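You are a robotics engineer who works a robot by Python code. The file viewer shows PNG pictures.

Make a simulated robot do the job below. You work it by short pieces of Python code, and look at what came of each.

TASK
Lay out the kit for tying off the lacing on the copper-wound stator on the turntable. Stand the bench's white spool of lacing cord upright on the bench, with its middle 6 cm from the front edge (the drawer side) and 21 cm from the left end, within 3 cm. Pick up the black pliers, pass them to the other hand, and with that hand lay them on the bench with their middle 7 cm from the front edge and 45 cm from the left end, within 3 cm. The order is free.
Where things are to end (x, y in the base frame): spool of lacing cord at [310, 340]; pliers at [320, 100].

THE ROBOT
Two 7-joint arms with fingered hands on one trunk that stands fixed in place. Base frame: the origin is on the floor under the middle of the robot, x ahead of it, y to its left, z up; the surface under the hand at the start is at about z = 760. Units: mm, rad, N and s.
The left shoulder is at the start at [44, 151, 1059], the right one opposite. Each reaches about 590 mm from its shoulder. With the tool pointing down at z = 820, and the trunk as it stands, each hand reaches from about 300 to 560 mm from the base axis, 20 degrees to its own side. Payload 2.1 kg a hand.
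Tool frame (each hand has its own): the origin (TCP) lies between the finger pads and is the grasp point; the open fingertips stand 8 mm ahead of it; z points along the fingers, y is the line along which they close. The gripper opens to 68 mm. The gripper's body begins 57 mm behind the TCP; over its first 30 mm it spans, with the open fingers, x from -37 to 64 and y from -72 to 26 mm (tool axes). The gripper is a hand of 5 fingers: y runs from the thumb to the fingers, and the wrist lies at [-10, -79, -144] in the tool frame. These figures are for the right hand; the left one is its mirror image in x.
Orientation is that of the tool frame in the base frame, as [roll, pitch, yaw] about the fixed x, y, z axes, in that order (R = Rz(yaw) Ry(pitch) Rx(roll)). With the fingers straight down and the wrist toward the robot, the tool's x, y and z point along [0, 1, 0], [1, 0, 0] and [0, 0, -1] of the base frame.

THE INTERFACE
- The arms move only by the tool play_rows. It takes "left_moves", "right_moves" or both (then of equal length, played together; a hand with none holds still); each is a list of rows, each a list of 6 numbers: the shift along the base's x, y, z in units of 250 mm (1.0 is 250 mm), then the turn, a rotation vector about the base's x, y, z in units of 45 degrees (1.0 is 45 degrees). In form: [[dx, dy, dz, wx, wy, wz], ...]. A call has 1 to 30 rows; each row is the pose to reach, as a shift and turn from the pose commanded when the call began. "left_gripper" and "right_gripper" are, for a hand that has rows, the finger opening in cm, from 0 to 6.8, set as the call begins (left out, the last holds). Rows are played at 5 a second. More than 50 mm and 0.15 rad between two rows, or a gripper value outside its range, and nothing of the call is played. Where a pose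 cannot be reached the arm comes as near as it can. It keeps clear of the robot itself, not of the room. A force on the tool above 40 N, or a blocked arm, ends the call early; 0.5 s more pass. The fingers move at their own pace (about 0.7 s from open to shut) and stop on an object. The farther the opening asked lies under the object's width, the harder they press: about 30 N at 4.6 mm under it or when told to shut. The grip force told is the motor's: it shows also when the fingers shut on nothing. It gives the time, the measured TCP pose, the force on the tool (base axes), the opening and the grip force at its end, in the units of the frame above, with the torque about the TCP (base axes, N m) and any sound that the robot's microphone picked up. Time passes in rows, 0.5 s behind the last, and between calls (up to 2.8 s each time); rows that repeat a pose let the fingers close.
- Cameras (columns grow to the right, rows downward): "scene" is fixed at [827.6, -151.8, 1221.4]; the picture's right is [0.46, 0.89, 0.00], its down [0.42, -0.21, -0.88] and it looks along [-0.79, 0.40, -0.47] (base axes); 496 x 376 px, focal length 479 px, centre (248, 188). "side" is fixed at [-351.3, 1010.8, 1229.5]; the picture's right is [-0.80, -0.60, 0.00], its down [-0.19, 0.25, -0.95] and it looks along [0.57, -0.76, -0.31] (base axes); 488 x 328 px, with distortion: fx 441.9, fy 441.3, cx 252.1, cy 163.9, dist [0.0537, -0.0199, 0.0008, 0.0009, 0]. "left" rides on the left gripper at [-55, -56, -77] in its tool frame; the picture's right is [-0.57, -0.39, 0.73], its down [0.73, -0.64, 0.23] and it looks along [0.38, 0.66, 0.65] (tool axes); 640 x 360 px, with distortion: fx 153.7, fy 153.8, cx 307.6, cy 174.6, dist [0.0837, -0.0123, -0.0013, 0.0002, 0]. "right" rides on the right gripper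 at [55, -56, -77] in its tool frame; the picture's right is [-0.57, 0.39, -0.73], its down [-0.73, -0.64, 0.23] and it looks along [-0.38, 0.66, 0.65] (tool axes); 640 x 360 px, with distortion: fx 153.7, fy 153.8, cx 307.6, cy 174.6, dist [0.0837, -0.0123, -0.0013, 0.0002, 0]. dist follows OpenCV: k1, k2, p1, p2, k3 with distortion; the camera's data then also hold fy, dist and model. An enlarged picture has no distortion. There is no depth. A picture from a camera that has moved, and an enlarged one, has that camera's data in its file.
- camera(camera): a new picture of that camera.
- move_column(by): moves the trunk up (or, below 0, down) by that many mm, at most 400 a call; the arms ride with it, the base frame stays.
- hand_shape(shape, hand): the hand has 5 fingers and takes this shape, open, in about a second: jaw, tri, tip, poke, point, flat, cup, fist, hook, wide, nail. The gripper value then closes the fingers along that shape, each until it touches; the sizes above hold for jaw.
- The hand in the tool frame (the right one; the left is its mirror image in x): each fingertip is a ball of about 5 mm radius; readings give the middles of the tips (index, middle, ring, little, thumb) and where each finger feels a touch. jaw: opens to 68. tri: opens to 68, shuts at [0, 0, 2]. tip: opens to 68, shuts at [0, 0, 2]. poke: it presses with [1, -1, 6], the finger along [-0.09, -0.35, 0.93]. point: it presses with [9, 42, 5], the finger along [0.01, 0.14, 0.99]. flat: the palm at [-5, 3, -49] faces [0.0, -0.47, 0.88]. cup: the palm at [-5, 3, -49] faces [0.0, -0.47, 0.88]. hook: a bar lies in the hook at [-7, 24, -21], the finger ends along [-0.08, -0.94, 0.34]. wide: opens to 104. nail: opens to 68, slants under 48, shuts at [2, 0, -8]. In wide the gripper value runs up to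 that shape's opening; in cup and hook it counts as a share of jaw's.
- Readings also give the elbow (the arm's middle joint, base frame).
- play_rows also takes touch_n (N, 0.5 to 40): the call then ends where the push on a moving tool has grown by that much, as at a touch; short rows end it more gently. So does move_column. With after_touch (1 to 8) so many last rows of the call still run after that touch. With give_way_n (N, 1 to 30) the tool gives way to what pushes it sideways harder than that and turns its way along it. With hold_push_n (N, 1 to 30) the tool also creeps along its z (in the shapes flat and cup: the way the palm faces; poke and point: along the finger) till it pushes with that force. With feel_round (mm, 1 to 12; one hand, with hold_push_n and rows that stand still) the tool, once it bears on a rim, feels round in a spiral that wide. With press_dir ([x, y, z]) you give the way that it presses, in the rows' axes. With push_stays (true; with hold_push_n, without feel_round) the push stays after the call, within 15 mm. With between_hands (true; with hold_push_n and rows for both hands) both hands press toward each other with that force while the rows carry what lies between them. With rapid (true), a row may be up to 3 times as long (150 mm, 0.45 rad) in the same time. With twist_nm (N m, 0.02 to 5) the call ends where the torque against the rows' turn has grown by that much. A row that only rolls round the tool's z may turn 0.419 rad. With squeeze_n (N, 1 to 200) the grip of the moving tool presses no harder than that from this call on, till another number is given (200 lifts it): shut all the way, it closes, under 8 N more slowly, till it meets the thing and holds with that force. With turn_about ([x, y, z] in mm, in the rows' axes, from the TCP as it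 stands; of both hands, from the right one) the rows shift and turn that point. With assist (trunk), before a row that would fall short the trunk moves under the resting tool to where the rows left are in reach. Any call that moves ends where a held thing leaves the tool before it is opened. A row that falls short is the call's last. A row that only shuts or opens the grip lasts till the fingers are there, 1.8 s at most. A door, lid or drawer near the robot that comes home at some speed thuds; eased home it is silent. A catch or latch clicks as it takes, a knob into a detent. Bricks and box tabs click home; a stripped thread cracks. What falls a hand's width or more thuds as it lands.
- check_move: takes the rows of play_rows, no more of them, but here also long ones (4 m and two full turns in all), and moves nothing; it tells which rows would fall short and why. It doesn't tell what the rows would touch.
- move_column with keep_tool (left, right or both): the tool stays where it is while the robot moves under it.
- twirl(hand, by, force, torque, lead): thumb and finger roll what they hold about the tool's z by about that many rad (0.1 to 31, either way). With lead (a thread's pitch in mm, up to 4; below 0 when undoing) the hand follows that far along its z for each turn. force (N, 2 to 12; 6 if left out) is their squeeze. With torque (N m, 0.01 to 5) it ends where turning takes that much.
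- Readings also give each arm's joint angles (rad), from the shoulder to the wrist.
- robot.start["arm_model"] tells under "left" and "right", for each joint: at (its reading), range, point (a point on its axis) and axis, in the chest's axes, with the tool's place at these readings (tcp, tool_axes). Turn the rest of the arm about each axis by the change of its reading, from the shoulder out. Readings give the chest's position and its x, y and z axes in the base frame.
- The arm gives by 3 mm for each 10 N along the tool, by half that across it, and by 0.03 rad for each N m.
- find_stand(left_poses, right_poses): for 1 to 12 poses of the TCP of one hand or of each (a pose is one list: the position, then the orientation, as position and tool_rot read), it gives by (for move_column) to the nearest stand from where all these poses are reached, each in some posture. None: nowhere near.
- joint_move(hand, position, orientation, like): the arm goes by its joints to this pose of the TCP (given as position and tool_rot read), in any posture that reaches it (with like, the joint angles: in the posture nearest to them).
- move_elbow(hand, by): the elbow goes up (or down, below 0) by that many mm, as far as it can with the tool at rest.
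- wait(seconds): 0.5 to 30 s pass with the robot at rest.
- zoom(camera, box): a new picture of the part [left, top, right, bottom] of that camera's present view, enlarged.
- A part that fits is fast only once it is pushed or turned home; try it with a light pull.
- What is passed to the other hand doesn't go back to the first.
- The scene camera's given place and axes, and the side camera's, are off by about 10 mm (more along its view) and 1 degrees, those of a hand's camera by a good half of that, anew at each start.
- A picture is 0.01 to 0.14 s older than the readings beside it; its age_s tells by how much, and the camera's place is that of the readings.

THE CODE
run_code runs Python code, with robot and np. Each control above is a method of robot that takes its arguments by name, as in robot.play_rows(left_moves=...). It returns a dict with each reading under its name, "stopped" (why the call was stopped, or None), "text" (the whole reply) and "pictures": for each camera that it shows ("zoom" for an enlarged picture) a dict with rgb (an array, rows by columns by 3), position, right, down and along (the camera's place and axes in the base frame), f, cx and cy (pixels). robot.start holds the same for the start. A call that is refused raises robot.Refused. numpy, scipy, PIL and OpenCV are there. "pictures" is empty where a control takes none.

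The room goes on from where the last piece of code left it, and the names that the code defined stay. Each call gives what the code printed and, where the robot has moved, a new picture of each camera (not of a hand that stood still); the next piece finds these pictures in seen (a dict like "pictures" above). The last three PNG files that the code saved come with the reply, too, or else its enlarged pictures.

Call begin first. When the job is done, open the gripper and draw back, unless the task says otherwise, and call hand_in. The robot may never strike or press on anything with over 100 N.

Request:
begin()

```text
The code runs in /workdir/runs/start0.
clock: 0.0
left_position: [267.8, 286.7, 979.2]
left_tool_rot: [-3.14, 0.001, 1.57]
left_wrist_force: [-0.6, -0.2, 0.2]
left_wrist_torque: [0.0, 0.03, 0.01]
left_width: 67.8
left_grasp_force: 0.1
left_shape: jaw
left_fingertips: [[-4.2, 38.4, 2.3], [7.5, 38.6, 3.3], [17.6, 38.9, -0.3], [27.7, 37.2, -12.1], [-0.2, -38.3, 0.5]]
left_joint angles: [-0.298, 1.222, 0.997, 2.337, 1.389, -1.628, 0.461]
left_elbow: [35.2, 363.4, 1004.3]
right_position: [379.7, 6.7, 1033.8]
right_tool_rot: [-3.14, 0.002, 1.572]
right_wrist_force: [-0.4, -0.4, 0.9]
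right_wrist_torque: [-0.02, -0.02, -0.01]
right_width: 67.8
right_grasp_force: 0.0
right_shape: jaw
right_fingertips: [[3.6, 37.6, 1.6], [-7.6, 38.4, 2.6], [-18.3, 39.1, -0.6], [-28.4, 36.9, -12.3], [-0.2, -38.4, 0.2]]
right_joint angles: [1.812, 0.271, -1.187, 1.702, -2.049, 1.838, -1.873]
right_elbow: [259.6, -186.6, 1099.8]
trunk travel left (down, up): [-300.0, 604.0]
chest position: [27.9, 1.6, 1061.2]
chest axes: [[0.9938, -0.0004, -0.1113], [0.0002, 1.0, -0.0018], [0.1113, 0.0017, 0.9938]]
at 0 s; pictures: scene, right, left, side
```

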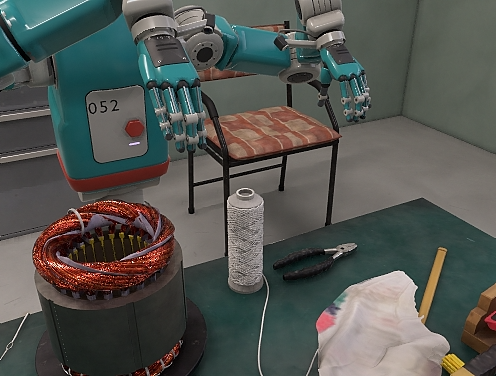

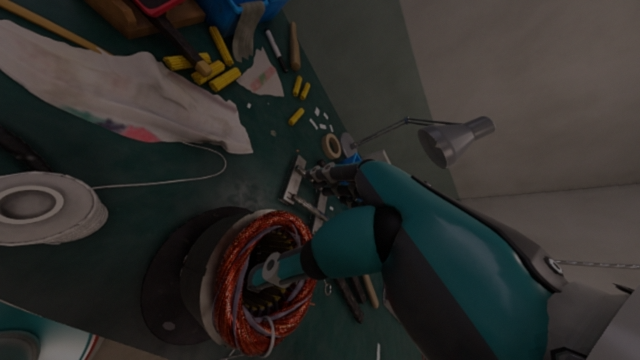

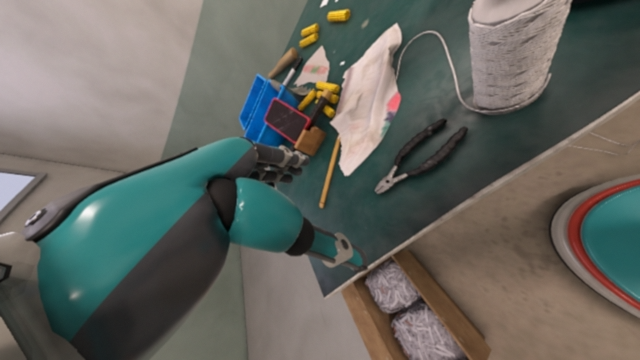

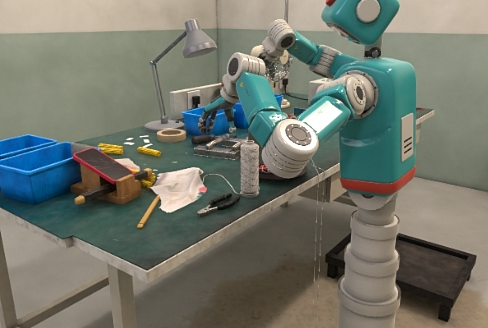

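```python
import numpy as np, cv2
from PIL import Image
print(robot.start.keys())
for k,p in robot.start['pictures'].items():
    print(k, {a:(np.round(b,4).tolist() if a!='rgb' and not isinstance(b,str) else None) for a,b in p.items()})
print(robot.start['arm_model'])
z1=robot.zoom(camera='scene',box=[200,160,400,320])
z2=robot.zoom(camera='side',box=[150,110,310,240])
z3=robot.zoom(camera='left',box=[350,0,590,220])
```

```text
dict_keys(['stopped', 'text', 'clock', 'left_position', 'left_tool_rot', 'left_wrist_force', 'left_wrist_torque', 'left_width', 'left_grasp_force', 'left_shape', 'left_fingertips', 'left_joint angles', 'left_elbow', 'right_position', 'right_tool_rot', 'right_wrist_force', 'right_wrist_torque', 'right_width', 'right_grasp_force', 'right_shape', 'right_fingertips', 'right_joint angles', 'right_elbow', 'trunk travel left (down, up)', 'chest position', 'chest axes', 'pictures', 'arm_model'])
scene {'position': [827.6, -151.8, 1221.4], 'right': [0.4553, 0.8904, 0.0], 'down': [0.4159, -0.2127, -0.8842], 'along': [-0.7873, 0.4025, -0.4671], 'f': 478.8, 'cx': 248.0, 'cy': 188.0, 'age_s': 0.102, 'rgb': None}
right {'position': [322.6, 62.8, 1110.4], 'right': [0.3883, -0.5667, 0.7267], 'down': [-0.6414, -0.7324, -0.2284], 'along': [0.6617, -0.3774, -0.6479], 'f': 153.7, 'cx': 307.6, 'cy': 174.6, 'fy': 153.8, 'dist': [0.0837, -0.0123, -0.0013, 0.0002, 0.0], 'model': None, 'age_s': 0.033, 'rgb': None}
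left {'position': [210.6, 232.2, 1055.6], 'right': [-0.3879, -0.5653, -0.728], 'down': [-0.6399, 0.7336, -0.2287], 'along': [0.6633, 0.3772, -0.6463], 'f': 153.7, 'cx': 307.6, 'cy': 174.6, 'fy': 153.8, 'dist': [0.0837, -0.0123, -0.0013, 0.0002, 0.0], 'model': None, 'age_s': 0.031, 'rgb': None}
side {'position': [-351.3, 1010.8, 1229.5], 'right': [-0.7989, -0.6014, 0.0], 'down': [-0.1883, 0.2501, -0.9497], 'along': [0.5712, -0.7588, -0.313], 'f': 441.9, 'cx': 252.1, 'cy': 163.9, 'fy': 441.3, 'dist': [0.0537, -0.0199, 0.0008, 0.0009, 0.0], 'model': None, 'age_s': 0.065, 'rgb': None}
{'left': {'at': [-0.29845, 1.22225, 0.99641, 2.337, 1.38998, -1.62787, 0.46077], 'range': [[-1.15192, 2.96706], [-0.40143, 2.56563], [-2.56563, 2.56563], [0.03491, 2.51327], [-2.86234, 2.86234], [-2.00713, 2.00713], [-3.00197, 3.00197]], 'point': [[15.9, 89.8, 0.1], [15.9, 149.0, 0.2], [9.4, 210.6, -21.1], [13.2, 361.6, -55.7], [63.8, 355.0, -8.8], [147.2, 293.9, 81.2], [185.1, 294.0, 41.3]], 'axis': [[0.0002, -1.0, -0.0018], [0.9569, 0.0007, -0.2904], [0.0994, -0.9404, 0.3252], [0.6551, -0.1842, -0.7328], [-0.6086, 0.4462, -0.6562], [-0.3227, -0.8946, -0.309], [-0.689, -0.0018, 0.7247]], 'slides': [False, False, False, False, False, False, False], 'tcp': [242.4, 284.3, -52.7], 'tool_axes': [[0.0005, 1.0, 0.003], [0.9935, -0.0008, 0.1141], [0.1141, 0.0029, -0.9935]]}, 'right': {'at': [1.8113, 0.27035, -1.18647, 1.701, -2.04902, 1.83783, -1.87309], 'range': [[-1.15192, 2.96706], [-0.40143, 2.56563], [-2.56563, 2.56563], [0.03491, 2.51327], [-2.86234, 2.86234], [-2.00713, 2.00713], [-3.00197, 3.00197]], 'point': [[16.0, -93.5, -0.2], [16.0, -152.7, -0.3], [77.2, -170.2, 14.9], [224.0, -188.5, 61.2], [249.7, -132.9, 93.7], [253.4, -6.8, 147.4], [291.2, -6.7, 107.5]], 'axis': [[0.0002, -1.0, -0.0018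], [0.2418, 0.0017, -0.9703], [0.9351, -0.2674, 0.2326], [-0.3213, -0.3629, 0.8747], [0.0267, 0.9198, 0.3915], [-0.6925, 0.2995, -0.6563], [0.6883, 0.0018, -0.7255]], 'slides': [False, False, False, False, False, False, False], 'tcp': [348.4, 3.4, 13.5], 'tool_axes': [[0.0001, 1.0, 0.0026], [0.9936, -0.0004, 0.1131], [0.1131, 0.0026, -0.9936]]}}
at 0 s; pictures: 002_zoom.png, 003_zoom.png, 004_zoom.png
```

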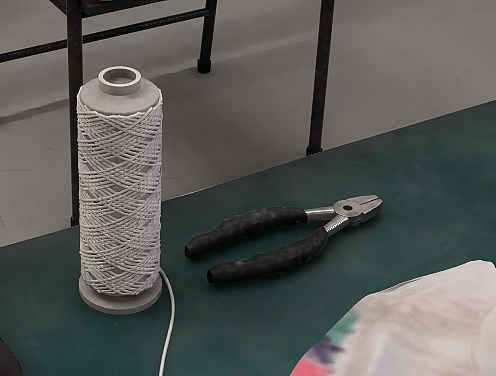

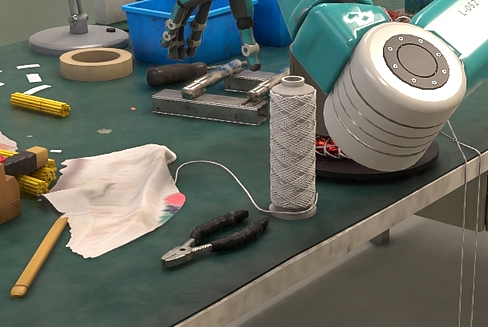

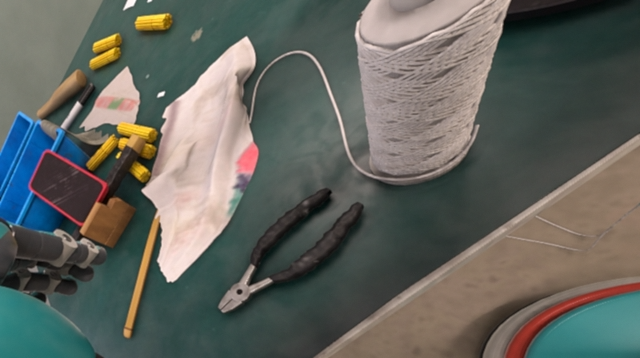

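```python
from scipy.spatial.transform import Rotation as Rot
def ray(p,u,v):
    f=p['f']; fy=p.get('fy',f)
    if p.get('dist') is not None and np.any(np.array(p['dist'])!=0):
        K=np.array([[f,0,p['cx']],[0,fy,p['cy']],[0,0,1.]])
        x,y=cv2.undistortPointsIter(np.array([[[u,v]]],float),K,np.array(p['dist'],float),None,None,(3,100,1e-9))[0,0]
    else:
        x=(u-p['cx'])/f; y=(v-p['cy'])/fy
    d=x*np.array(p['right'])+y*np.array(p['down'])+np.array(p['along'])
    return np.array(p['position'],float), d/np.linalg.norm(d)
def onz(p,u,v,z=760):
    o,d=ray(p,u,v); return o+d*(z-o[2])/d[2]
def proj(p,X):
    X=np.array(X,float)-np.array(p['position'])
    c=np.array([X@np.array(p['right']),X@np.array(p['down']),X@np.array(p['along'])])
    f=p['f']; fy=p.get('fy',f)
    K=np.array([[f,0,p['cx']],[0,fy,p['cy']],[0,0,1.]])
    d=np.array(p.get('dist') if p.get('dist') is not None else [0]*5,float)
    return cv2.projectPoints(c[None],np.zeros(3),np.zeros(3),K,d)[0][0,0]
def tri(obs):
    A=np.zeros((3,3));b=np.zeros(3);rs=[]
    for p,u,v in obs:
        o,d=ray(p,u,v);M=np.eye(3)-np.outer(d,d);A+=M;b+=M@o;rs.append((o,M))
    X=np.linalg.solve(A,b)
    return np.round(X,1),[round(float(np.linalg.norm(M@(X-o))),1) for o,M in rs]
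Z1=z1['pictures']['zoom'];Z2=z2['pictures']['zoom'];Z3=z3['pictures']['zoom']
S0=robot.start['pictures']
for Z in (Z1,Z2,Z3): print({a:b for a,b in Z.items() if a!='rgb'})
print('spool top',tri([(Z1,119.5,75),(Z2,293,79),(S0['right'],24,203)]))
print('spool top',tri([(Z1,119.5,75),(Z2,293,79)]))
print('pivot',tri([(Z1,347,208),(Z2,184,250),(Z3,240,292)]))
print('tip',tri([(Z1,381,201),(Z2,163,262),(Z3,221,309)]))
print('handle A (robot side)',tri([(Z1,188,250),(Z2,266,221),(Z3,359,206)]))
print('handle B',tri([(Z1,211,275),(Z2,245,213),(Z3,328,192)]))
for n,Z,pts in [('scene',Z1,[(347,208),(381,201),(188,250),(211,275)]),('side',Z2,[(184,250),(163,262),(266,221),(245,213)]),('left',Z3,[(240,292),(221,309),(359,206),(328,192)])]:
    print(n,[np.round(onz(Z,u,v,768)) for u,v in pts])
print('spool base',onz(Z1,120,291,764),onz(Z2,293,209,764))
print('edge',onz(Z1,0,247),onz(Z1,495,100),onz(Z3,316,357),onz(Z3,639,137))
print('corner',onz(S0['scene'],422,198),onz(S0['left'],325,297),onz(S0['side'],147,271))
```

```text
{'position': array([ 827.6, -151.8, 1221.4]), 'right': array([0.4553, 0.8904, 0.    ]), 'down': array([ 0.4159, -0.2127, -0.8842]), 'along': array([-0.7873,  0.4025, -0.4671]), 'f': 1125.2, 'cx': 125.8, 'cy': 65.8, 'age_s': 0.102}
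{'position': array([-351.3, 1010.8, 1229.5]), 'right': array([-0.7989, -0.6014,  0.    ]), 'down': array([-0.1883,  0.2501, -0.9497]), 'along': array([ 0.5712, -0.7588, -0.313 ]), 'f': 1113.5, 'cx': 299.4, 'cy': 135.9, 'age_s': 0.065}
{'position': array([ 210.6,  232.2, 1055.6]), 'right': array([-0.3879, -0.5653, -0.728 ]), 'down': array([-0.6399,  0.7336, -0.2287]), 'along': array([ 0.6633,  0.3772, -0.6463]), 'f': 267.9, 'cx': 103.2, 'cy': 280.2, 'age_s': 0.031}
spool top (array([322.9, 107.7, 918.5]), [5.5, 11.4, 8.3])
spool top (array([336.1, 100.8, 920.1]), [5.6, 5.6])
pivot (array([336. , 270.2, 777.9]), [2.2, 10.0, 8.4])
tip (array([337.9, 297.6, 775. ]), [2.7, 10.3, 9.0])
handle A (robot side) (array([322.4, 155.3, 774.4]), [3.1, 11.7, 8.9])
handle B (array([350.8, 155.2, 774.8]), [2.7, 12.3, 10.0])
scene [array([322., 280., 768.]), array([326., 306., 768.]), array([313., 157., 768.]), array([343., 157., 768.])]
side [array([363., 256., 768.]), array([360., 290., 768.]), array([344., 147., 768.]), array([376., 143., 768.])]
left [array([333., 266., 768.]), array([334., 292., 768.]), array([316., 150., 768.]), array([344., 150., 768.])]
spool base [325.9261839 100.5539719 764.       ] [347.45852109  94.39556604 764.        ]
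edge [243.75999402  51.61182936 760.        ] [243.56672425 491.01014088 760.        ] [249.94929098 263.92712945 760.        ] [244.86842188  61.18515034 760.        ]
corner [244.96328175 533.92024609 760.        ] [254.21000523 519.97722443 760.        ] [267.78910529 529.04639818 760.        ]
at 0 s; pictures: none, as the robot has not moved
```

```python
za=robot.zoom(camera='scene',box=[0,170,260,376])
zb=robot.zoom(camera='right',box=[0,60,300,260])
zc=robot.zoom(camera='side',box=[60,150,260,300])
P=S0['scene']
print('stator top',tri([(P,103,238),(S0['right'],268,278)]))
print('turntable',onz(P,35,350,770),onz(P,207,335,770))
P=S0['right']
for uv in [(140,290),(170,225),(215,208),(165,340),(93,188),(220,175),(225,160),(185,143)]: print(uv,onz(P,*uv,765).round())
```

```text
stator top (array([350.4, -87. , 914.1]), [6.0, 6.0])
turntable [ 327.38658255 -190.4275334   770.        ] [400.62652761   7.68987011 770.        ]
(140, 290) [285.  -9. 765.]
(170, 225) [357.  30. 765.]
(215, 208) [415.   1. 765.]
(165, 340) [255. -81. 765.]
(93, 188) [348. 124. 765.]
(220, 175) [468.  42. 765.]
(225, 160) [500.  59. 765.]
(185, 143) [469. 122. 765.]
at 0 s; pictures: 005_zoom.png, 006_zoom.png, 007_zoom.png
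```

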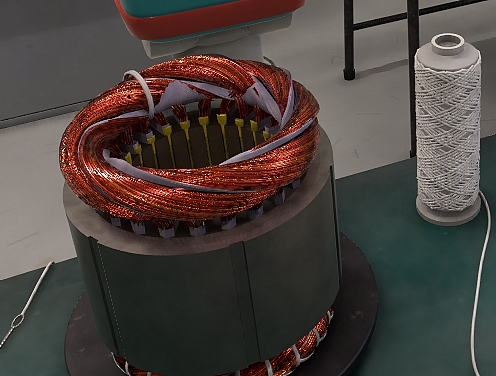

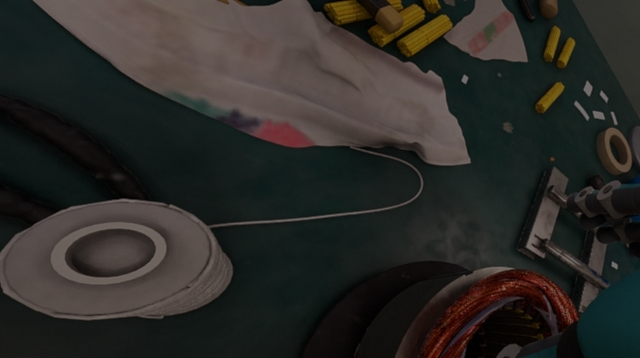

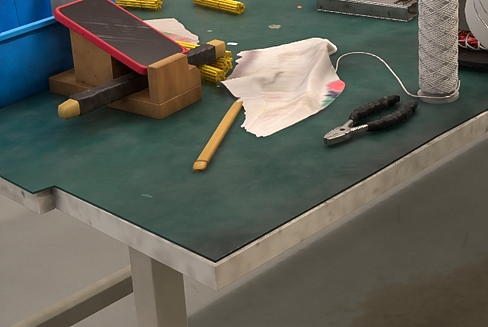

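```python
state=dict(robot.start)
def upd(r):
    global state
    for k,v in r.items():
        if k!='pictures': state[k]=v
    return r
def pose(h):
    return np.array(state[h+'_position'],float), Rot.from_euler('xyz',state[h+'_tool_rot'])
R0=Rot.from_matrix(np.array([[0,1,0],[1,0,0],[0,0,-1.]]).T)
def rows_to(h,p=None,R=None,step=25,astep=0.1,n=None,ease=True):
    p0,r0=pose(h)
    p=p0 if p is None else np.array(p,float)
    R=r0 if R is None else R
    d=p-p0; w=(R*r0.inv()).as_rotvec()
    if n is None: n=int(max(1,np.ceil(np.linalg.norm(d)/step),np.ceil(np.linalg.norm(w)/astep)))
    s=np.arange(1,n+1)/n
    if ease and n>=4: s=0.6*s+0.4*(0.5-0.5*np.cos(np.pi*s))
    return [list(np.r_[d*t/250,w*t/(np.pi/4)]) for t in s]
def show(r=None,hs=('left','right')):
    if r is not None and r.get('stopped'): print('STOPPED',r['stopped'])
    for h in hs:
        print(h,state[h+'_position'],state[h+'_tool_rot'],'F',state[h+'_wrist_force'],'T',state[h+'_wrist_torque'],'w',state[h+'_width'],'g',state[h+'_grasp_force'],'elbow',state[h+'_elbow'],'q',state[h+'_joint angles'])
def move(h,p=None,R=None,grip=None,step=25,astep=0.1,n=None,hold=0,quiet=False,**kw):
    rows=rows_to(h,p,R,step,astep,n)
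    rows+= [rows[-1]]*hold
    a={h+'_moves':rows}
    if grip is not None: a[h+'_gripper']=grip
    r=upd(robot.play_rows(**a,**kw))
    if not quiet: show(r,(h,))
    return r
def check(h,wps):
    p0,r0=pose(h); rows=[]
    for p,R in wps:
        rows.append(list(np.r_[(np.array(p)-p0)/250,(R*r0.inv()).as_rotvec()/(np.pi/4)]))
    print(robot.check_move(**{h+'_moves':rows})['text'])
def rz(a): return Rot.from_euler('z',a,degrees=True)
def rx(a): return Rot.from_euler('x',a,degrees=True)
def ry(a): return Rot.from_euler('y',a,degrees=True)
check('right',[((350,-150,1050),R0)])
check('left',[((328,100,979),R0),((328,100,890),R0),((328,100,940),R0),((310,340,940),R0),((310,340,890),R0),((310,340,980),R0),((333,240,850),R0),((333,240,770),R0)])
```

```text
every row is in reach
right fingertips at the last pose, as now bent (base frame): [[387.0, -147.0, 1049.0], [388.0, -158.0, 1048.0], [388.0, -169.0, 1051.0], [386.0, -179.0, 1063.0], [310.0, -151.0, 1050.0]]
every row is in reach
left fingertips at the last pose, as now bent (base frame): [[369.0, 236.0, 769.0], [370.0, 247.0, 768.0], [370.0, 258.0, 771.0], [368.0, 268.0, 783.0], [292.0, 240.0, 770.0]]
at 0 s; pictures: scene, side
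```

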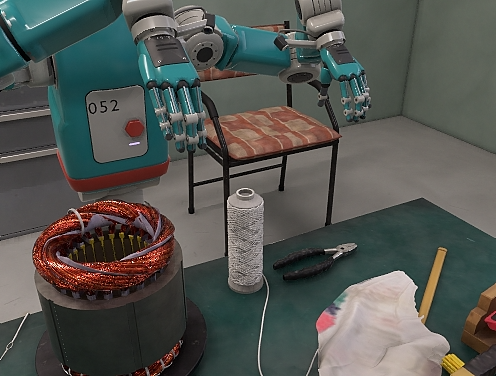

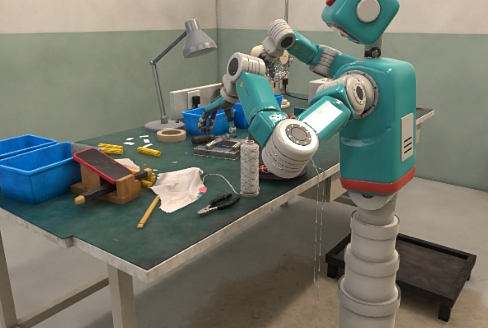

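```python
r=move('right',(330,-60,1040),R0)
PR1=r['pictures']['right']; PS1=r['pictures']['scene']
Image.fromarray(PR1['rgb']).save('pr1.png')
r=move('right',(330,-170,1050),R0)
PR2=r['pictures']['right']
print(r['text'])
```

```text
right [328.1, -61.1, 1041.2] [-3.139, 0.002, 1.572] F [-0.4, 0.0, -0.7] T [0.01, -0.04, 0.0] w 67.5 g 0.1 elbow [221.8, -263.7, 1123.0] q [2.014, 0.651, -1.3, 2.105, -1.747, 1.761, -1.738]
Traceback (most recent call last):
  File "code5", line 3, in <module>
    PR1=r['pictures']['right']; PS1=r['pictures']['scene']
        ~~~~~~~~~~~~~^^^^^^^^^
KeyError: 'right'
at 2 s; pictures: scene, right, side
```

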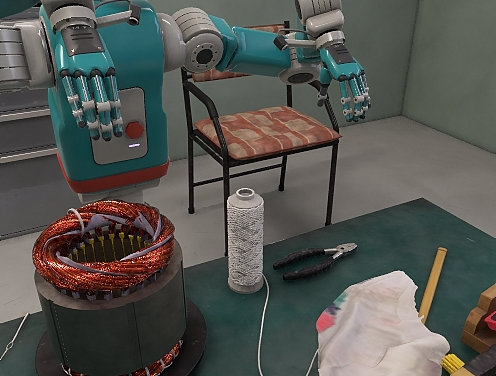

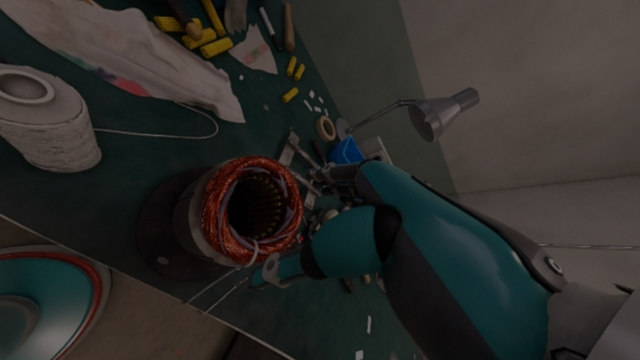

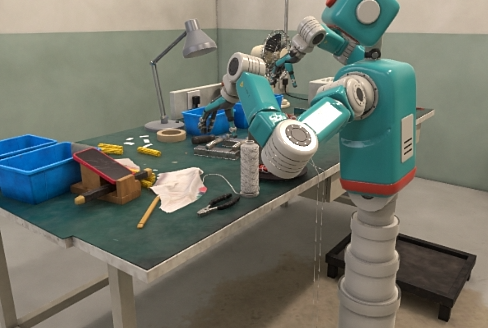

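```python
PR1=seen['right']
print(r['pictures'].keys())
r=move('right',(330,-170,1050),R0)
r=move('left',(300,200,979),R0)
print(r['text'])
PL1=robot.camera(camera='left')['pictures']['left']
```

```text
dict_keys([])
right [330.3, -171.7, 1049.6] [-3.139, 0.002, 1.572] F [-0.4, -0.3, 0.3] T [-0.01, 0.01, -0.01] w 67.5 g 0.0 elbow [154.7, -335.6, 1100.6] q [1.983, 1.114, -1.23, 2.14, -1.681, 1.677, -2.147]
left [299.4, 200.9, 977.5] [-3.14, 0.001, 1.572] F [0.3, 0.0, -0.2] T [0.01, -0.02, -0.02] w 67.7 g 0.1 elbow [83.2, 360.2, 1101.2] q [-0.339, 1.744, 0.759, 2.438, 1.358, -1.29, 1.037]
clock: 5.0
left_position: [299.4, 200.9, 977.5]
left_tool_rot: [-3.14, 0.001, 1.572]
left_wrist_force: [0.3, 0.0, -0.2]
left_wrist_torque: [0.01, -0.02, -0.02]
left_width: 67.7
left_grasp_force: 0.1
left_shape: jaw
left_fingertips: [[-4.2, 38.4, 2.3], [7.5, 38.6, 3.3], [17.6, 38.9, -0.3], [27.7, 37.2, -12.1], [-0.2, -38.3, 0.5]]
left_joint angles: [-0.339, 1.744, 0.759, 2.438, 1.358, -1.29, 1.037]
left_elbow: [83.2, 360.2, 1101.2]
right_position: [330.1, -171.9, 1049.2]
right_tool_rot: [3.141, -0.008, 1.569]
right_wrist_force: [-0.7, -1.0, 0.2]
right_wrist_torque: [0.03, 0.01, 0.01]
right_width: 67.5
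right_grasp_force: 0.0
right_shape: jaw
right_fingertips: [[3.6, 37.6, 1.6], [-7.6, 38.4, 2.6], [-18.3, 39.1, -0.6], [-28.2, 36.7, -13.7], [-0.2, -38.4, 0.2]]
right_joint angles: [1.979, 1.121, -1.229, 2.145, -1.679, 1.669, -2.143]
right_elbow: [150.0, -335.6, 1100.2]
left joints allow a turn about the tool's z of: [3.84, -2.094]
trunk travel left (down, up): [-300.0, 604.0]
chest position: [27.1, -0.6, 1060.2]
chest axes: [[0.9938, 0.0, -0.1113], [0.0, 1.0, -0.0003], [0.1113, 0.0003, 0.9938]]
at 5 s; pictures: scene, right, left, side
```

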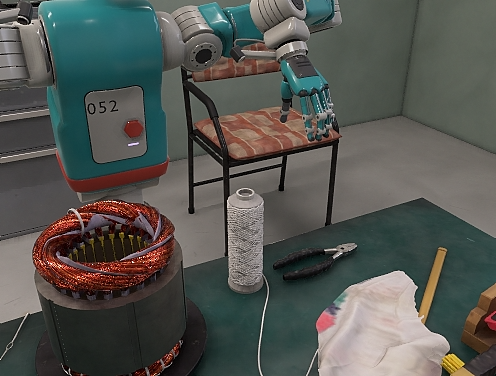

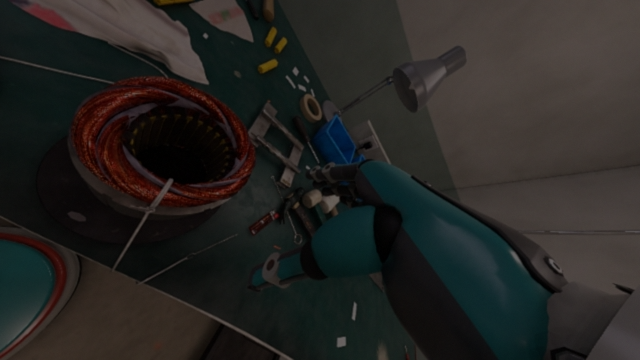

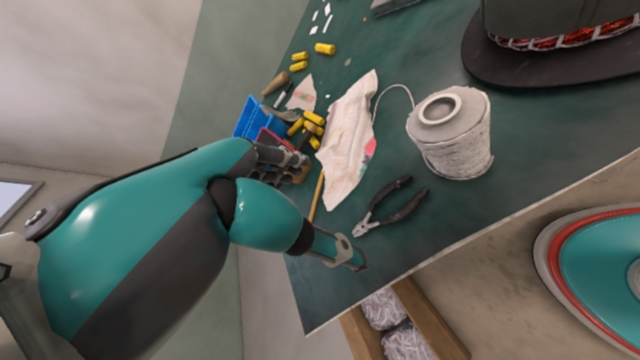

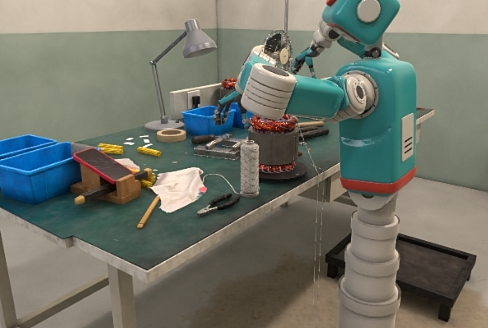

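```python
ZA=robot.zoom(camera='left',box=[340,70,520,250])['pictures']['zoom']
r=move('left',(328,110,979),R0)
ZB=robot.zoom(camera='left',box=[260,70,440,250])['pictures']['zoom']
for Z in (ZA,ZB): print({a:b for a,b in Z.items() if a!='rgb'})
```

```text
left [328.1, 107.3, 978.8] [3.141, -0.006, 1.571] F [0.1, 0.7, 0.4] T [-0.01, 0.02, -0.01] w 67.7 g 0.2 elbow [159.7, 296.3, 1179.9] q [-0.571, 2.334, 0.916, 2.33, 1.356, -1.117, 1.511]
{'position': array([ 243.3,  144.9, 1054.7]), 'right': array([-0.3883, -0.5663, -0.7269]), 'down': array([-0.6408,  0.7329, -0.2287]), 'along': array([ 0.6623,  0.377 , -0.6474]), 'f': 315.9, 'cx': 89.9, 'cy': 206.5, 'age_s': 0.033}
{'position': array([ 272. ,   52.3, 1057.4]), 'right': array([-0.387 , -0.5618, -0.7312]), 'down': array([-0.6395,  0.7348, -0.2261]), 'along': array([ 0.6642,  0.3801, -0.6436]), 'f': 316.5, 'cx': 238.9, 'cy': 206.6, 'age_s': 0.04}
at 7 s; pictures: scene, left, side, 017_zoom.png, 019_zoom.png
```

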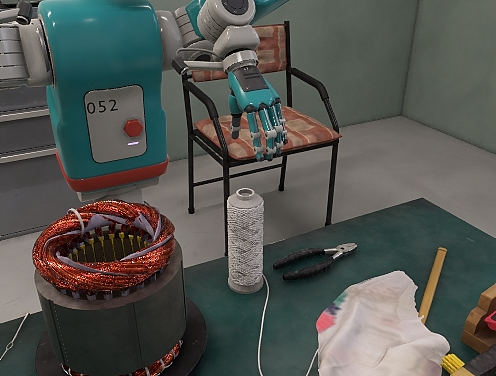

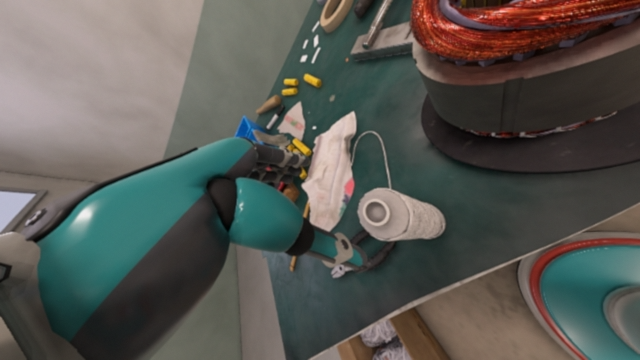

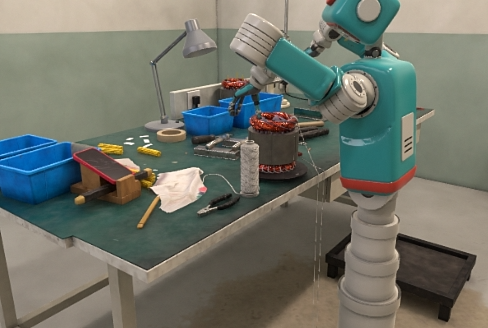

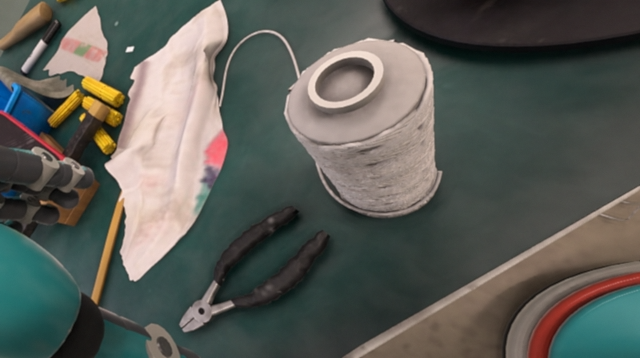

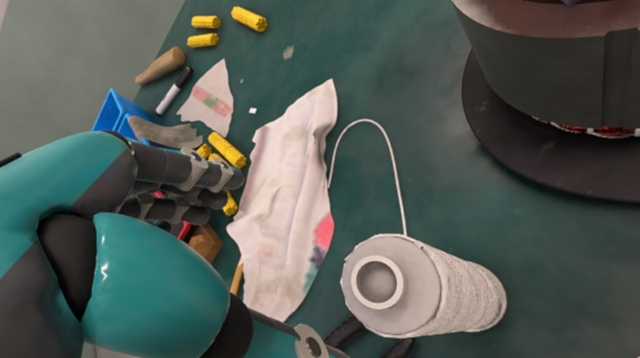

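```python
print(tri([(ZA,345,81),(ZB,377,282)]))
print(tri([(PR1,22,85),(S0['right'],26,204)]))
print(tri([(ZA,345,81),(ZB,377,282),(PR1,22,85),(S0['right'],26,204),(Z1,119.5,75)]))
X=tri([(ZA,345,81),(ZB,377,282)])[0]
for Z,pts in [(ZA,[(308,92),(383,68),(335,110),(358,51)]),(ZB,[(351,281),(404,284),(377,255),(378,309)])]:
    print([onz(Z,*uv,X[2]).round(1) for uv in pts])
# side silhouettes
for Z,pts in [(Z1,[(77,110),(162,110),(80,270),(161,270)]),(ZB,[(405,235),(410,337),(480,268),(470,332)]),(ZA,[(286,115),(433,80),(330,180),(436,160)])]:
    for uv in pts:
        o,d=ray(Z,*uv); dd=d[:2]/np.linalg.norm(d[:2]); c=X[:2]-o[:2]
        print(uv, round(dd[0]*c[1]-dd[1]*c[0],1), 'z',round(o[2]+d[2]*(c@dd)/np.linalg.norm(d[:2])))
print('pivot',tri([(ZA,200,312),(Z3,240,292)]), onz(ZA,200,312,772),onz(Z3,240,292,772))
print('edge',onz(ZA,345,357),onz(ZA,639,187))
print('corner',onz(PL1,305,335),onz(S0['left'],325,297))
```

```text
(array([321.5,  97.5, 908.3]), [0.8, 0.8])
(array([315. , 106.7, 910. ]), [0.8, 0.8])
(array([316.9, 101.8, 915.4]), [2.1, 6.8, 2.8, 4.7, 3.2])
[array([329.3, 106.5, 908.3]), array([313.2,  88.6, 908.3]), array([314.7, 108.2, 908.3]), array([325.7,  85.9, 908.3])]
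[array([330.8, 107.5, 908.3]), array([314.2,  89.1, 908.3]), array([331.4,  89.3, 908.3]), array([313.3, 105.6, 908.3])]
(77, 110) -19.8 z 895
(162, 110) 29.3 z 895
(80, 270) -20.3 z 779
(161, 270) 30.4 z 780
(405, 235) 25.0 z 906
(410, 337) -23.8 z 890
(480, 268) 24.3 z 762
(470, 332) -24.5 z 786
(286, 115) -22.3 z 911
(433, 80) 24.7 z 892
(330, 180) -25.1 z 817
(436, 160) 24.4 z 797
pivot (array([331.4, 265.7, 775.1]), [1.5, 1.5]) [333.84543419 267.68471462 772.        ] [331.15427637 265.53531719 772.        ]
edge [252.83120178 203.88137527 760.        ] [247.4808417   43.50865727 760.        ]
corner [257.38769675 523.25497693 760.        ] [254.21000523 519.97722443 760.        ]
at 7 s; pictures: none, as the robot has not moved
```

```python
views=[]
def snap(h):
    r=upd(robot.camera(camera=h)); p=r['pictures'][h]; views.append((h,p)); return p
views += [('left',S0['left']),('left',PL1),('right',S0['right']),('right',PR1)]
snap('left'); snap('right')
check('left',[((328,200,1000),rz(-25)*R0),((360,230,1000),rz(-50)*R0),((330,280,980),rz(-70)*R0)])
check('left',[((328,200,1000),rz(0)*R0),((330,260,980),rz(30)*R0)])
```

```text
every row is in reach
left fingertips at the last pose, as now bent (base frame): [[338.0, 244.0, 979.0], [349.0, 247.0, 978.0], [359.0, 251.0, 981.0], [368.0, 256.0, 993.0], [316.0, 318.0, 980.0]]
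every row is in reach
left fingertips at the last pose, as now bent (base frame): [[364.0, 277.0, 979.0], [359.0, 287.0, 978.0], [354.0, 296.0, 981.0], [347.0, 304.0, 993.0], [295.0, 242.0, 980.0]]
at 7 s; pictures: scene, side
```

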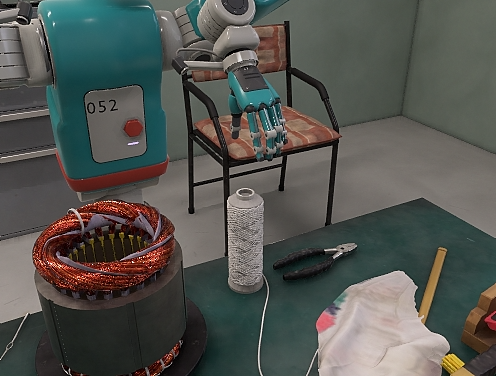

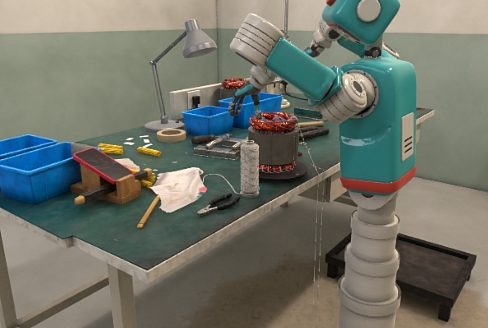

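```python
def zoomat(cam,X,half=70,hw=None):
    p=upd(robot.camera(camera=cam))['pictures'][cam]
    u,v=proj(p,X); H,W=p['rgb'].shape[:2]
    hw=hw or half*W/H
    l=int(np.clip(u-hw,0,W-2*hw)); t=int(np.clip(v-half,0,H-2*half))
    return robot.zoom(camera=cam,box=[l,t,int(l+2*hw),int(t+2*half)])['pictures']['zoom']
move('left',(335,200,990),rz(-35)*R0,hold=2)
snap('left'); ZC=zoomat('left',(325,150,830),half=90)
move('left',(345,260,985),rz(-70)*R0,hold=2)
snap('left'); ZD=zoomat('left',(325,150,830),half=90)
move('left',(330,200,985),rz(20)*R0,hold=2)
snap('left'); ZE=zoomat('left',(325,150,830),half=90)
```

```text
left [334.3, 201.4, 990.5] [3.137, 0.003, 0.96] F [0.3, 0.4, -0.2] T [0.01, -0.04, -0.02] w 67.7 g 0.1 elbow [99.0, 356.7, 1108.7] q [-0.487, 1.813, 0.831, 2.054, 1.82, -1.018, 0.056]
left [344.0, 260.5, 987.0] [3.139, 0.003, 0.347] F [-1.1, -0.1, -0.7] T [0.0, 0.02, 0.01] w 67.7 g 0.0 elbow [121.5, 349.9, 1110.1] q [-0.705, 1.909, 0.899, 1.489, 2.363, -1.321, -1.093]
left [330.9, 199.2, 984.0] [-3.133, -0.002, 1.918] F [-0.9, 0.1, 0.5] T [0.0, 0.01, 0.01] w 67.7 g 0.0 elbow [124.6, 340.4, 1143.4] q [-0.497, 2.025, 0.831, 2.295, 1.318, -1.347, 1.464]
at 15 s; pictures: scene, left, side, 029_zoom.png, 033_zoom.png, 037_zoom.png
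```

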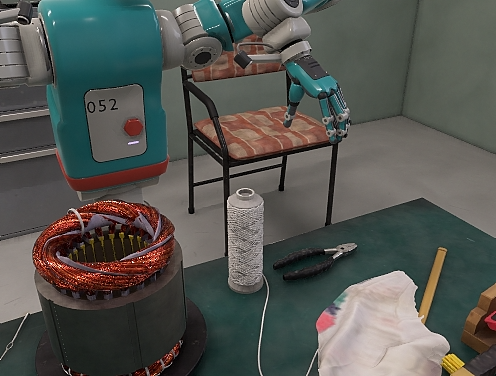

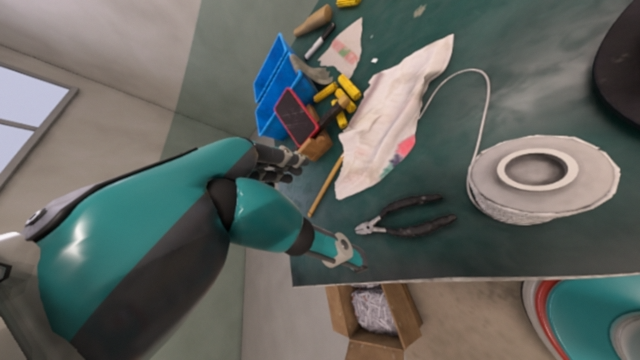

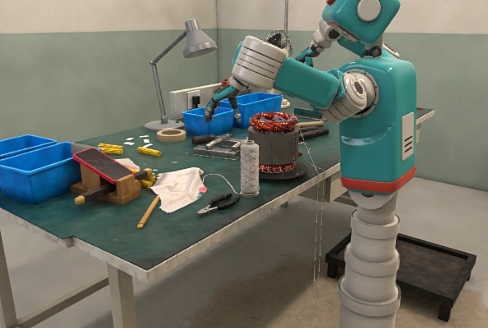

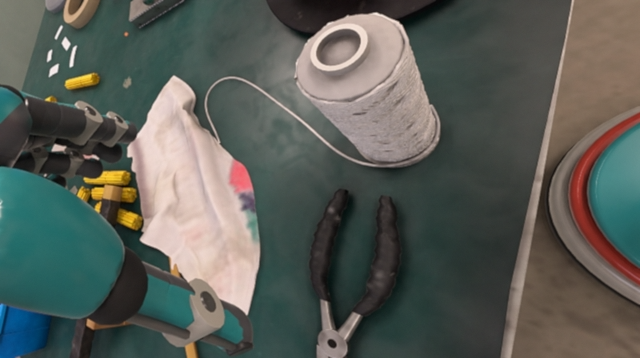

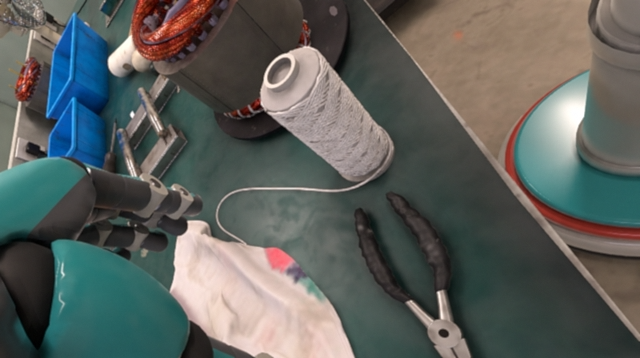

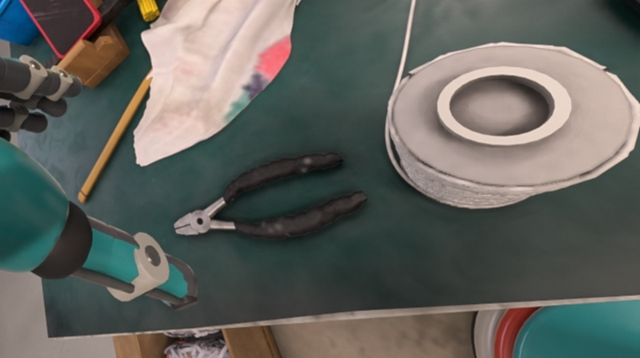

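```python
from scipy.optimize import least_squares
def corr(p,c):
    q=dict(p); M=np.array([p['right'],p['down'],p['along']],float).T
    q['position']=np.array(p['position'])+M@c[:3]
    M2=M@Rot.from_rotvec(c[3:]).as_matrix()
    q['right'],q['down'],q['along']=M2.T
    return q
def ringc(Z,guess,rad=60):
    pass
feats={
 'top':[(ZA,345,81),(ZB,377,282),(ZC,338.5,47),(ZD,280.5,71),(ZE,501,105)],
 'pivot':[(ZA,200,312),(Z3,240,292),(ZC,331,343),(ZD,444,333),(ZE,200,221)],
 'hA':[(ZA,323,235),(ZC,386,198),(ZD,391,196),(ZE,365,198),(Z3,359,206)],
 'hB':[(ZA,294,212),(ZC,342,192),(ZD,360,211),(ZE,341,158),(Z3,328,192)],
 'cloth':[(ZA,220,1),(ZB,331,79),(ZC,174,76),(ZD,189,221),(Z3,247,37)],
 'corner':[(PL1,305,335),(S0['left'],325,297),(ZE,49,337)],
}
names=list(feats)
def res(x):
    c=x[:6]; out=[]
    for i,n in enumerate(names):
        X=x[6+3*i:9+3*i]
        for p,u,v in feats[n]:
            o,d=ray(corr(p,c),u,v); out+=list(np.cross(d,X-o))
    out+=list(c[:3]/5)+list(c[3:]/0.009)
    return np.array(out)
x0=np.r_[np.zeros(6),np.concatenate([tri(feats[n])[0] for n in names])]
s=least_squares(res,x0,x_scale=np.r_[1,1,1,.002,.002,.002,np.ones(len(x0)-6)])
cL=s.x[:6]; print(cL.round(4), np.sqrt(np.mean(res(x0)**2)),np.sqrt(np.mean(s.fun**2)))
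for n in names: print(n,tri(feats[n]),tri([(corr(p,cL),u,v) for p,u,v in feats[n]]))
```

```text
[-0.863   3.3902 -1.7421 -0.0169 -0.018  -0.0068] 2.4699895336256508 0.9740448648244914
top (array([319.2,  97.5, 906.6]), [2.0, 3.6, 3.0, 7.1, 4.3]) (array([320.1, 102.9, 907.3]), [0.3, 1.2, 0.9, 1.0, 1.3])
pivot (array([331.7, 268.1, 768.1]), [3.3, 2.4, 2.1, 7.2, 4.5]) (array([330.1, 274.8, 773. ]), [1.8, 0.6, 0.9, 0.4, 0.9])
hA (array([316.5, 150.5, 762.9]), [3.7, 2.6, 6.6, 3.1, 2.4]) (array([317.8, 157.5, 765.3]), [1.6, 1.1, 1.4, 2.2, 0.2])
hB (array([345. , 150.2, 763.2]), [2.5, 1.3, 6.5, 4.1, 2.0]) (array([346.2, 157.9, 765.7]), [1.7, 0.8, 0.8, 1.8, 0.2])
cloth (array([575. ,  23.4, 762.3]), [3.4, 6.4, 1.6, 11.8, 1.2]) (array([582.1,  34.9, 762.6]), [1.0, 2.7, 3.2, 4.8, 1.6])
corner (array([257.4, 529.5, 753.5]), [1.4, 3.0, 1.9]) (array([247.8, 526.3, 767.6]), [1.1, 1.5, 0.6])
at 15 s; pictures: none, as the robot has not moved
```

```python
RS=rz(-20)*R0
sp=np.array([320,103,0.])-RS.apply([2,0,0]); sp[2]=0
print(sp)
move('left',sp+[0,0,975],RS)
move('left',sp+[0,0,928],RS,step=15,hold=2)
ZF=zoomat('left',(320,103,905),half=90)
ZG=zoomat('scene',(320,103,915),half=45)
ZH=zoomat('side',(320,103,915),half=35)
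```

```text
[319.31595971 101.12061476   0.        ]
left [319.4, 101.7, 974.1] [3.135, -0.005, 1.221] F [-0.2, -0.2, -0.2] T [0.02, 0.03, 0.01] w 67.7 g 0.1 elbow [149.0, 315.1, 1157.1] q [-0.623, 2.199, 0.946, 2.358, 1.367, -0.963, 1.126]
left [318.2, 101.0, 928.7] [-3.135, 0.004, 1.226] F [0.0, 0.1, 0.2] T [-0.01, 0.02, -0.02] w 67.7 g 0.0 elbow [168.5, 312.4, 1140.9] q [-0.771, 2.218, 0.866, 2.395, 1.101, -0.906, 1.285]
at 19 s; pictures: scene, left, side, 042_zoom.png, 044_zoom.png, 046_zoom.png
```

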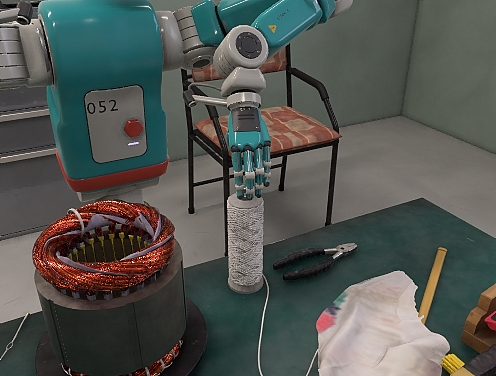

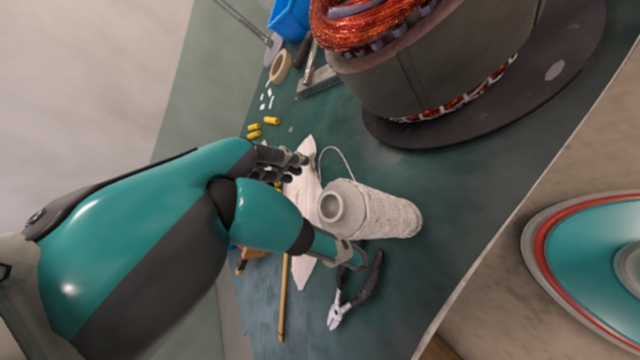

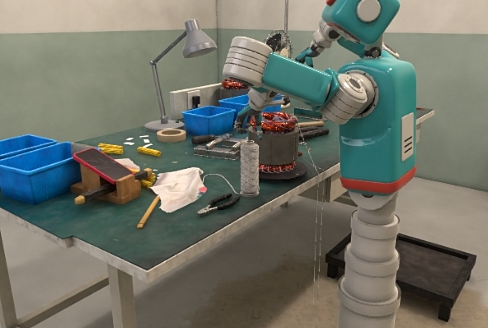

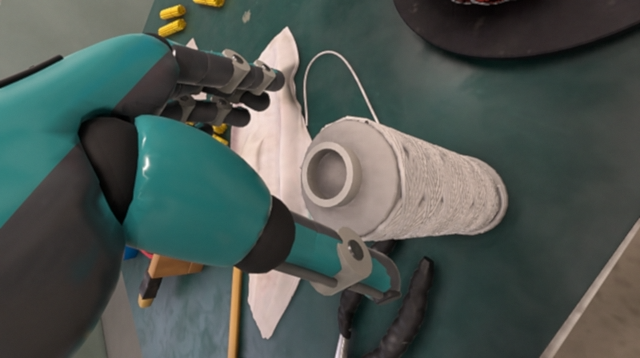

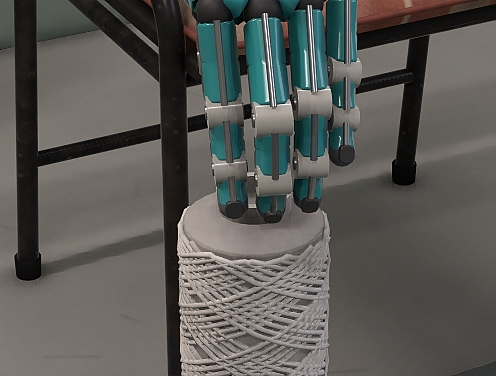

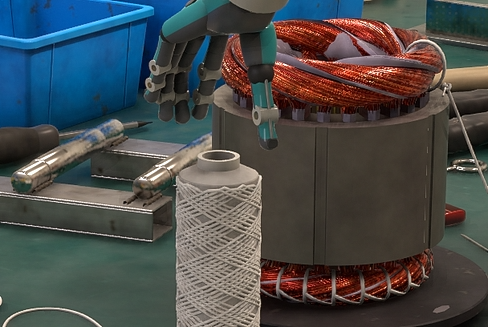

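```python
def tips(h):
    p,R=pose(h); return p+R.apply(np.array(state[h+'_fingertips']))
T=tips('left'); print(T.round(1))
for Z in (ZG,ZH,corr(ZF,cL),ZF): print([proj(Z,t).round(1).tolist() for t in T], proj(Z,(320,103,908)))
print(tri([(corr(p,cL),u,v) for p,u,v in feats['top']+[(ZF,331,174)]]), onz(corr(ZF,cL),331,174,908))
def up(Z,box,name,k=4,pts=()):
    im=Image.fromarray(Z['rgb']).crop(box); im=im.resize((im.width*k,im.height*k),Image.BICUBIC); a=np.array(im)
    for u,v in pts: cv2.circle(a,(int((u+.5-box[0])*k),int((v+.5-box[1])*k)),3,(255,0,0),-1)
    Image.fromarray(a).save(name)
up(ZG,(160,150,360,300),'a.png')
up(ZH,(130,70,310,220),'b.png')
up(ZF,(210,40,430,320),'c.png',3,[proj(corr(ZF,cL),t) for t in T])
```

```text
[[352.9  84.1 926.2]
 [357.   95.  925.1]
 [360.8 104.4 928.7]
 [362.7 114.5 940.4]
 [282.1 113.8 928.5]]
[[244.5, 215.7], [282.8, 216.6], [316.0, 204.8], [348.9, 166.0], [229.3, 99.0]] [251.63388709 207.6990478 ]
[[221.5, 130.0], [204.3, 134.5], [189.2, 130.9], [175.5, 113.9], [291.4, 156.5]] [247.50070924 176.62325679]
[[270.8, 84.7], [257.6, 105.2], [238.9, 119.5], [205.3, 133.3], [359.6, 270.9]] [330.70886022 168.70613969]
[[262.7, 98.1], [249.5, 118.7], [230.5, 133.2], [196.2, 147.8], [353.5, 293.3]] [323.81859363 183.58803405]
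(array([319.7, 103.4, 907.9]), [0.5, 0.6, 0.9, 1.1, 1.8, 1.5]) [318.76972878 104.62111965 908.        ]
at 19 s; pictures: a.png, b.png, c.png
```

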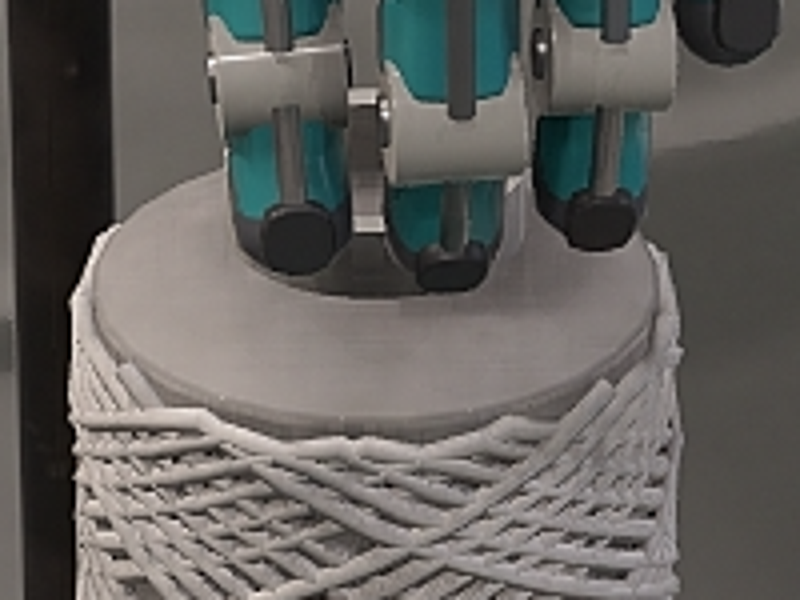

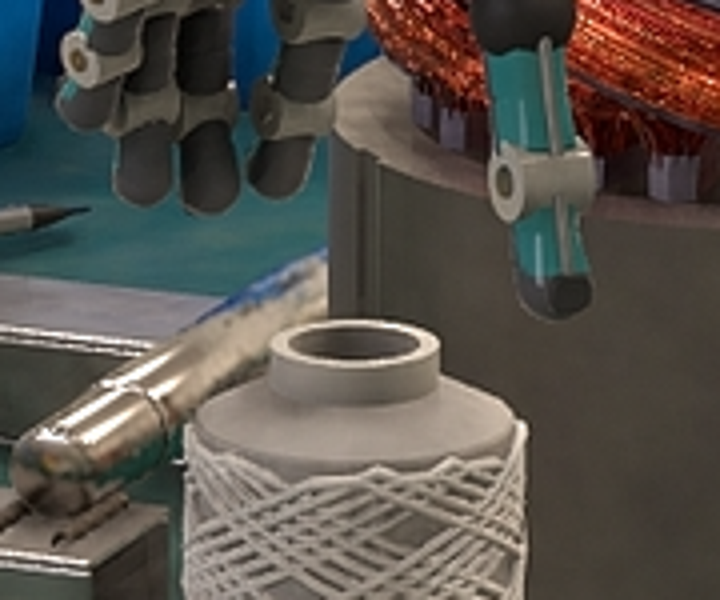

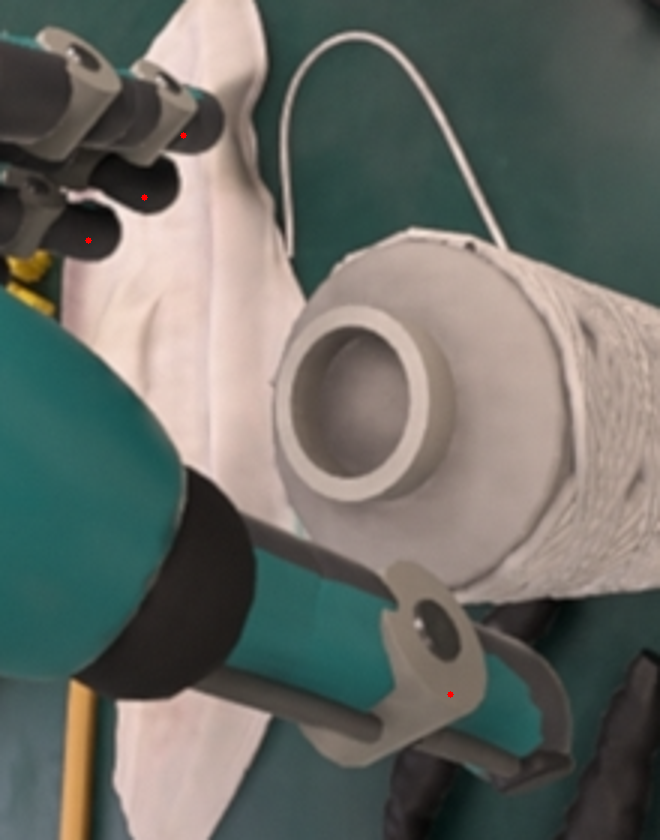

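```python
sp=np.array([321,104.3,0])
move('left',sp+[0,0,922],RS,n=2)
r=move('left',sp+[0,0,880],RS,step=8,touch_n=3,hold=1)
print(r['text'])
ZF=zoomat('left',(320,103,890),half=90)
ZG=zoomat('scene',(320,103,890),half=45)
ZH=zoomat('side',(320,103,890),half=35)
```

```text
left [321.8, 104.7, 922.0] [3.136, -0.004, 1.223] F [0.6, -0.1, 0.5] T [0.01, 0.02, 0.04] w 67.7 g 0.0 elbow [168.4, 315.0, 1136.9] q [-0.794, 2.21, 0.852, 2.389, 1.051, -0.897, 1.292]
left [321.7, 104.0, 878.9] [3.139, 0.005, 1.224] F [-0.8, 0.1, -0.2] T [0.03, 0.01, -0.01] w 67.7 g 0.0 elbow [185.6, 310.4, 1119.0] q [-0.937, 2.25, 0.775, 2.372, 0.791, -0.852, 1.452]
clock: 21.6
left_position: [321.7, 104.0, 878.9]
left_tool_rot: [3.139, 0.005, 1.224]
left_wrist_force: [-0.8, 0.1, -0.2]
left_wrist_torque: [0.03, 0.01, -0.01]
left_width: 67.7
left_grasp_force: 0.0
left_shape: jaw
left_fingertips: [[-4.2, 38.4, 2.3], [7.5, 38.6, 3.3], [17.6, 38.9, -0.3], [27.7, 37.2, -12.1], [-0.2, -38.3, 0.5]]
left_joint angles: [-0.937, 2.25, 0.775, 2.372, 0.791, -0.852, 1.452]
left_elbow: [185.6, 310.4, 1119.0]
right_position: [330.4, -171.8, 1049.7]
right_tool_rot: [3.141, -0.008, 1.572]
right_wrist_force: [-0.2, -0.4, 0.4]
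right_wrist_torque: [0.0, -0.01, 0.01]
right_width: 67.5
right_grasp_force: 0.1
right_shape: jaw
right_fingertips: [[3.6, 37.6, 1.6], [-7.6, 38.4, 2.6], [-18.3, 39.1, -0.6], [-28.2, 36.7, -13.7], [-0.2, -38.4, 0.2]]
right_joint angles: [1.979, 1.122, -1.229, 2.149, -1.679, 1.669, -2.142]
right_elbow: [152.7, -337.6, 1103.4]
left joints allow a turn about the tool's z of: [0.524, -0.873]
trunk travel left (down, up): [-300.0, 604.0]
chest position: [29.5, -0.5, 1060.0]
chest axes: [[0.9937, 0.0, -0.1117], [0.0, 1.0, 0.0002], [0.1117, -0.0002, 0.9937]]
at 22 s; pictures: scene, left, side, 051_zoom.png, 053_zoom.png, 055_zoom.png
```

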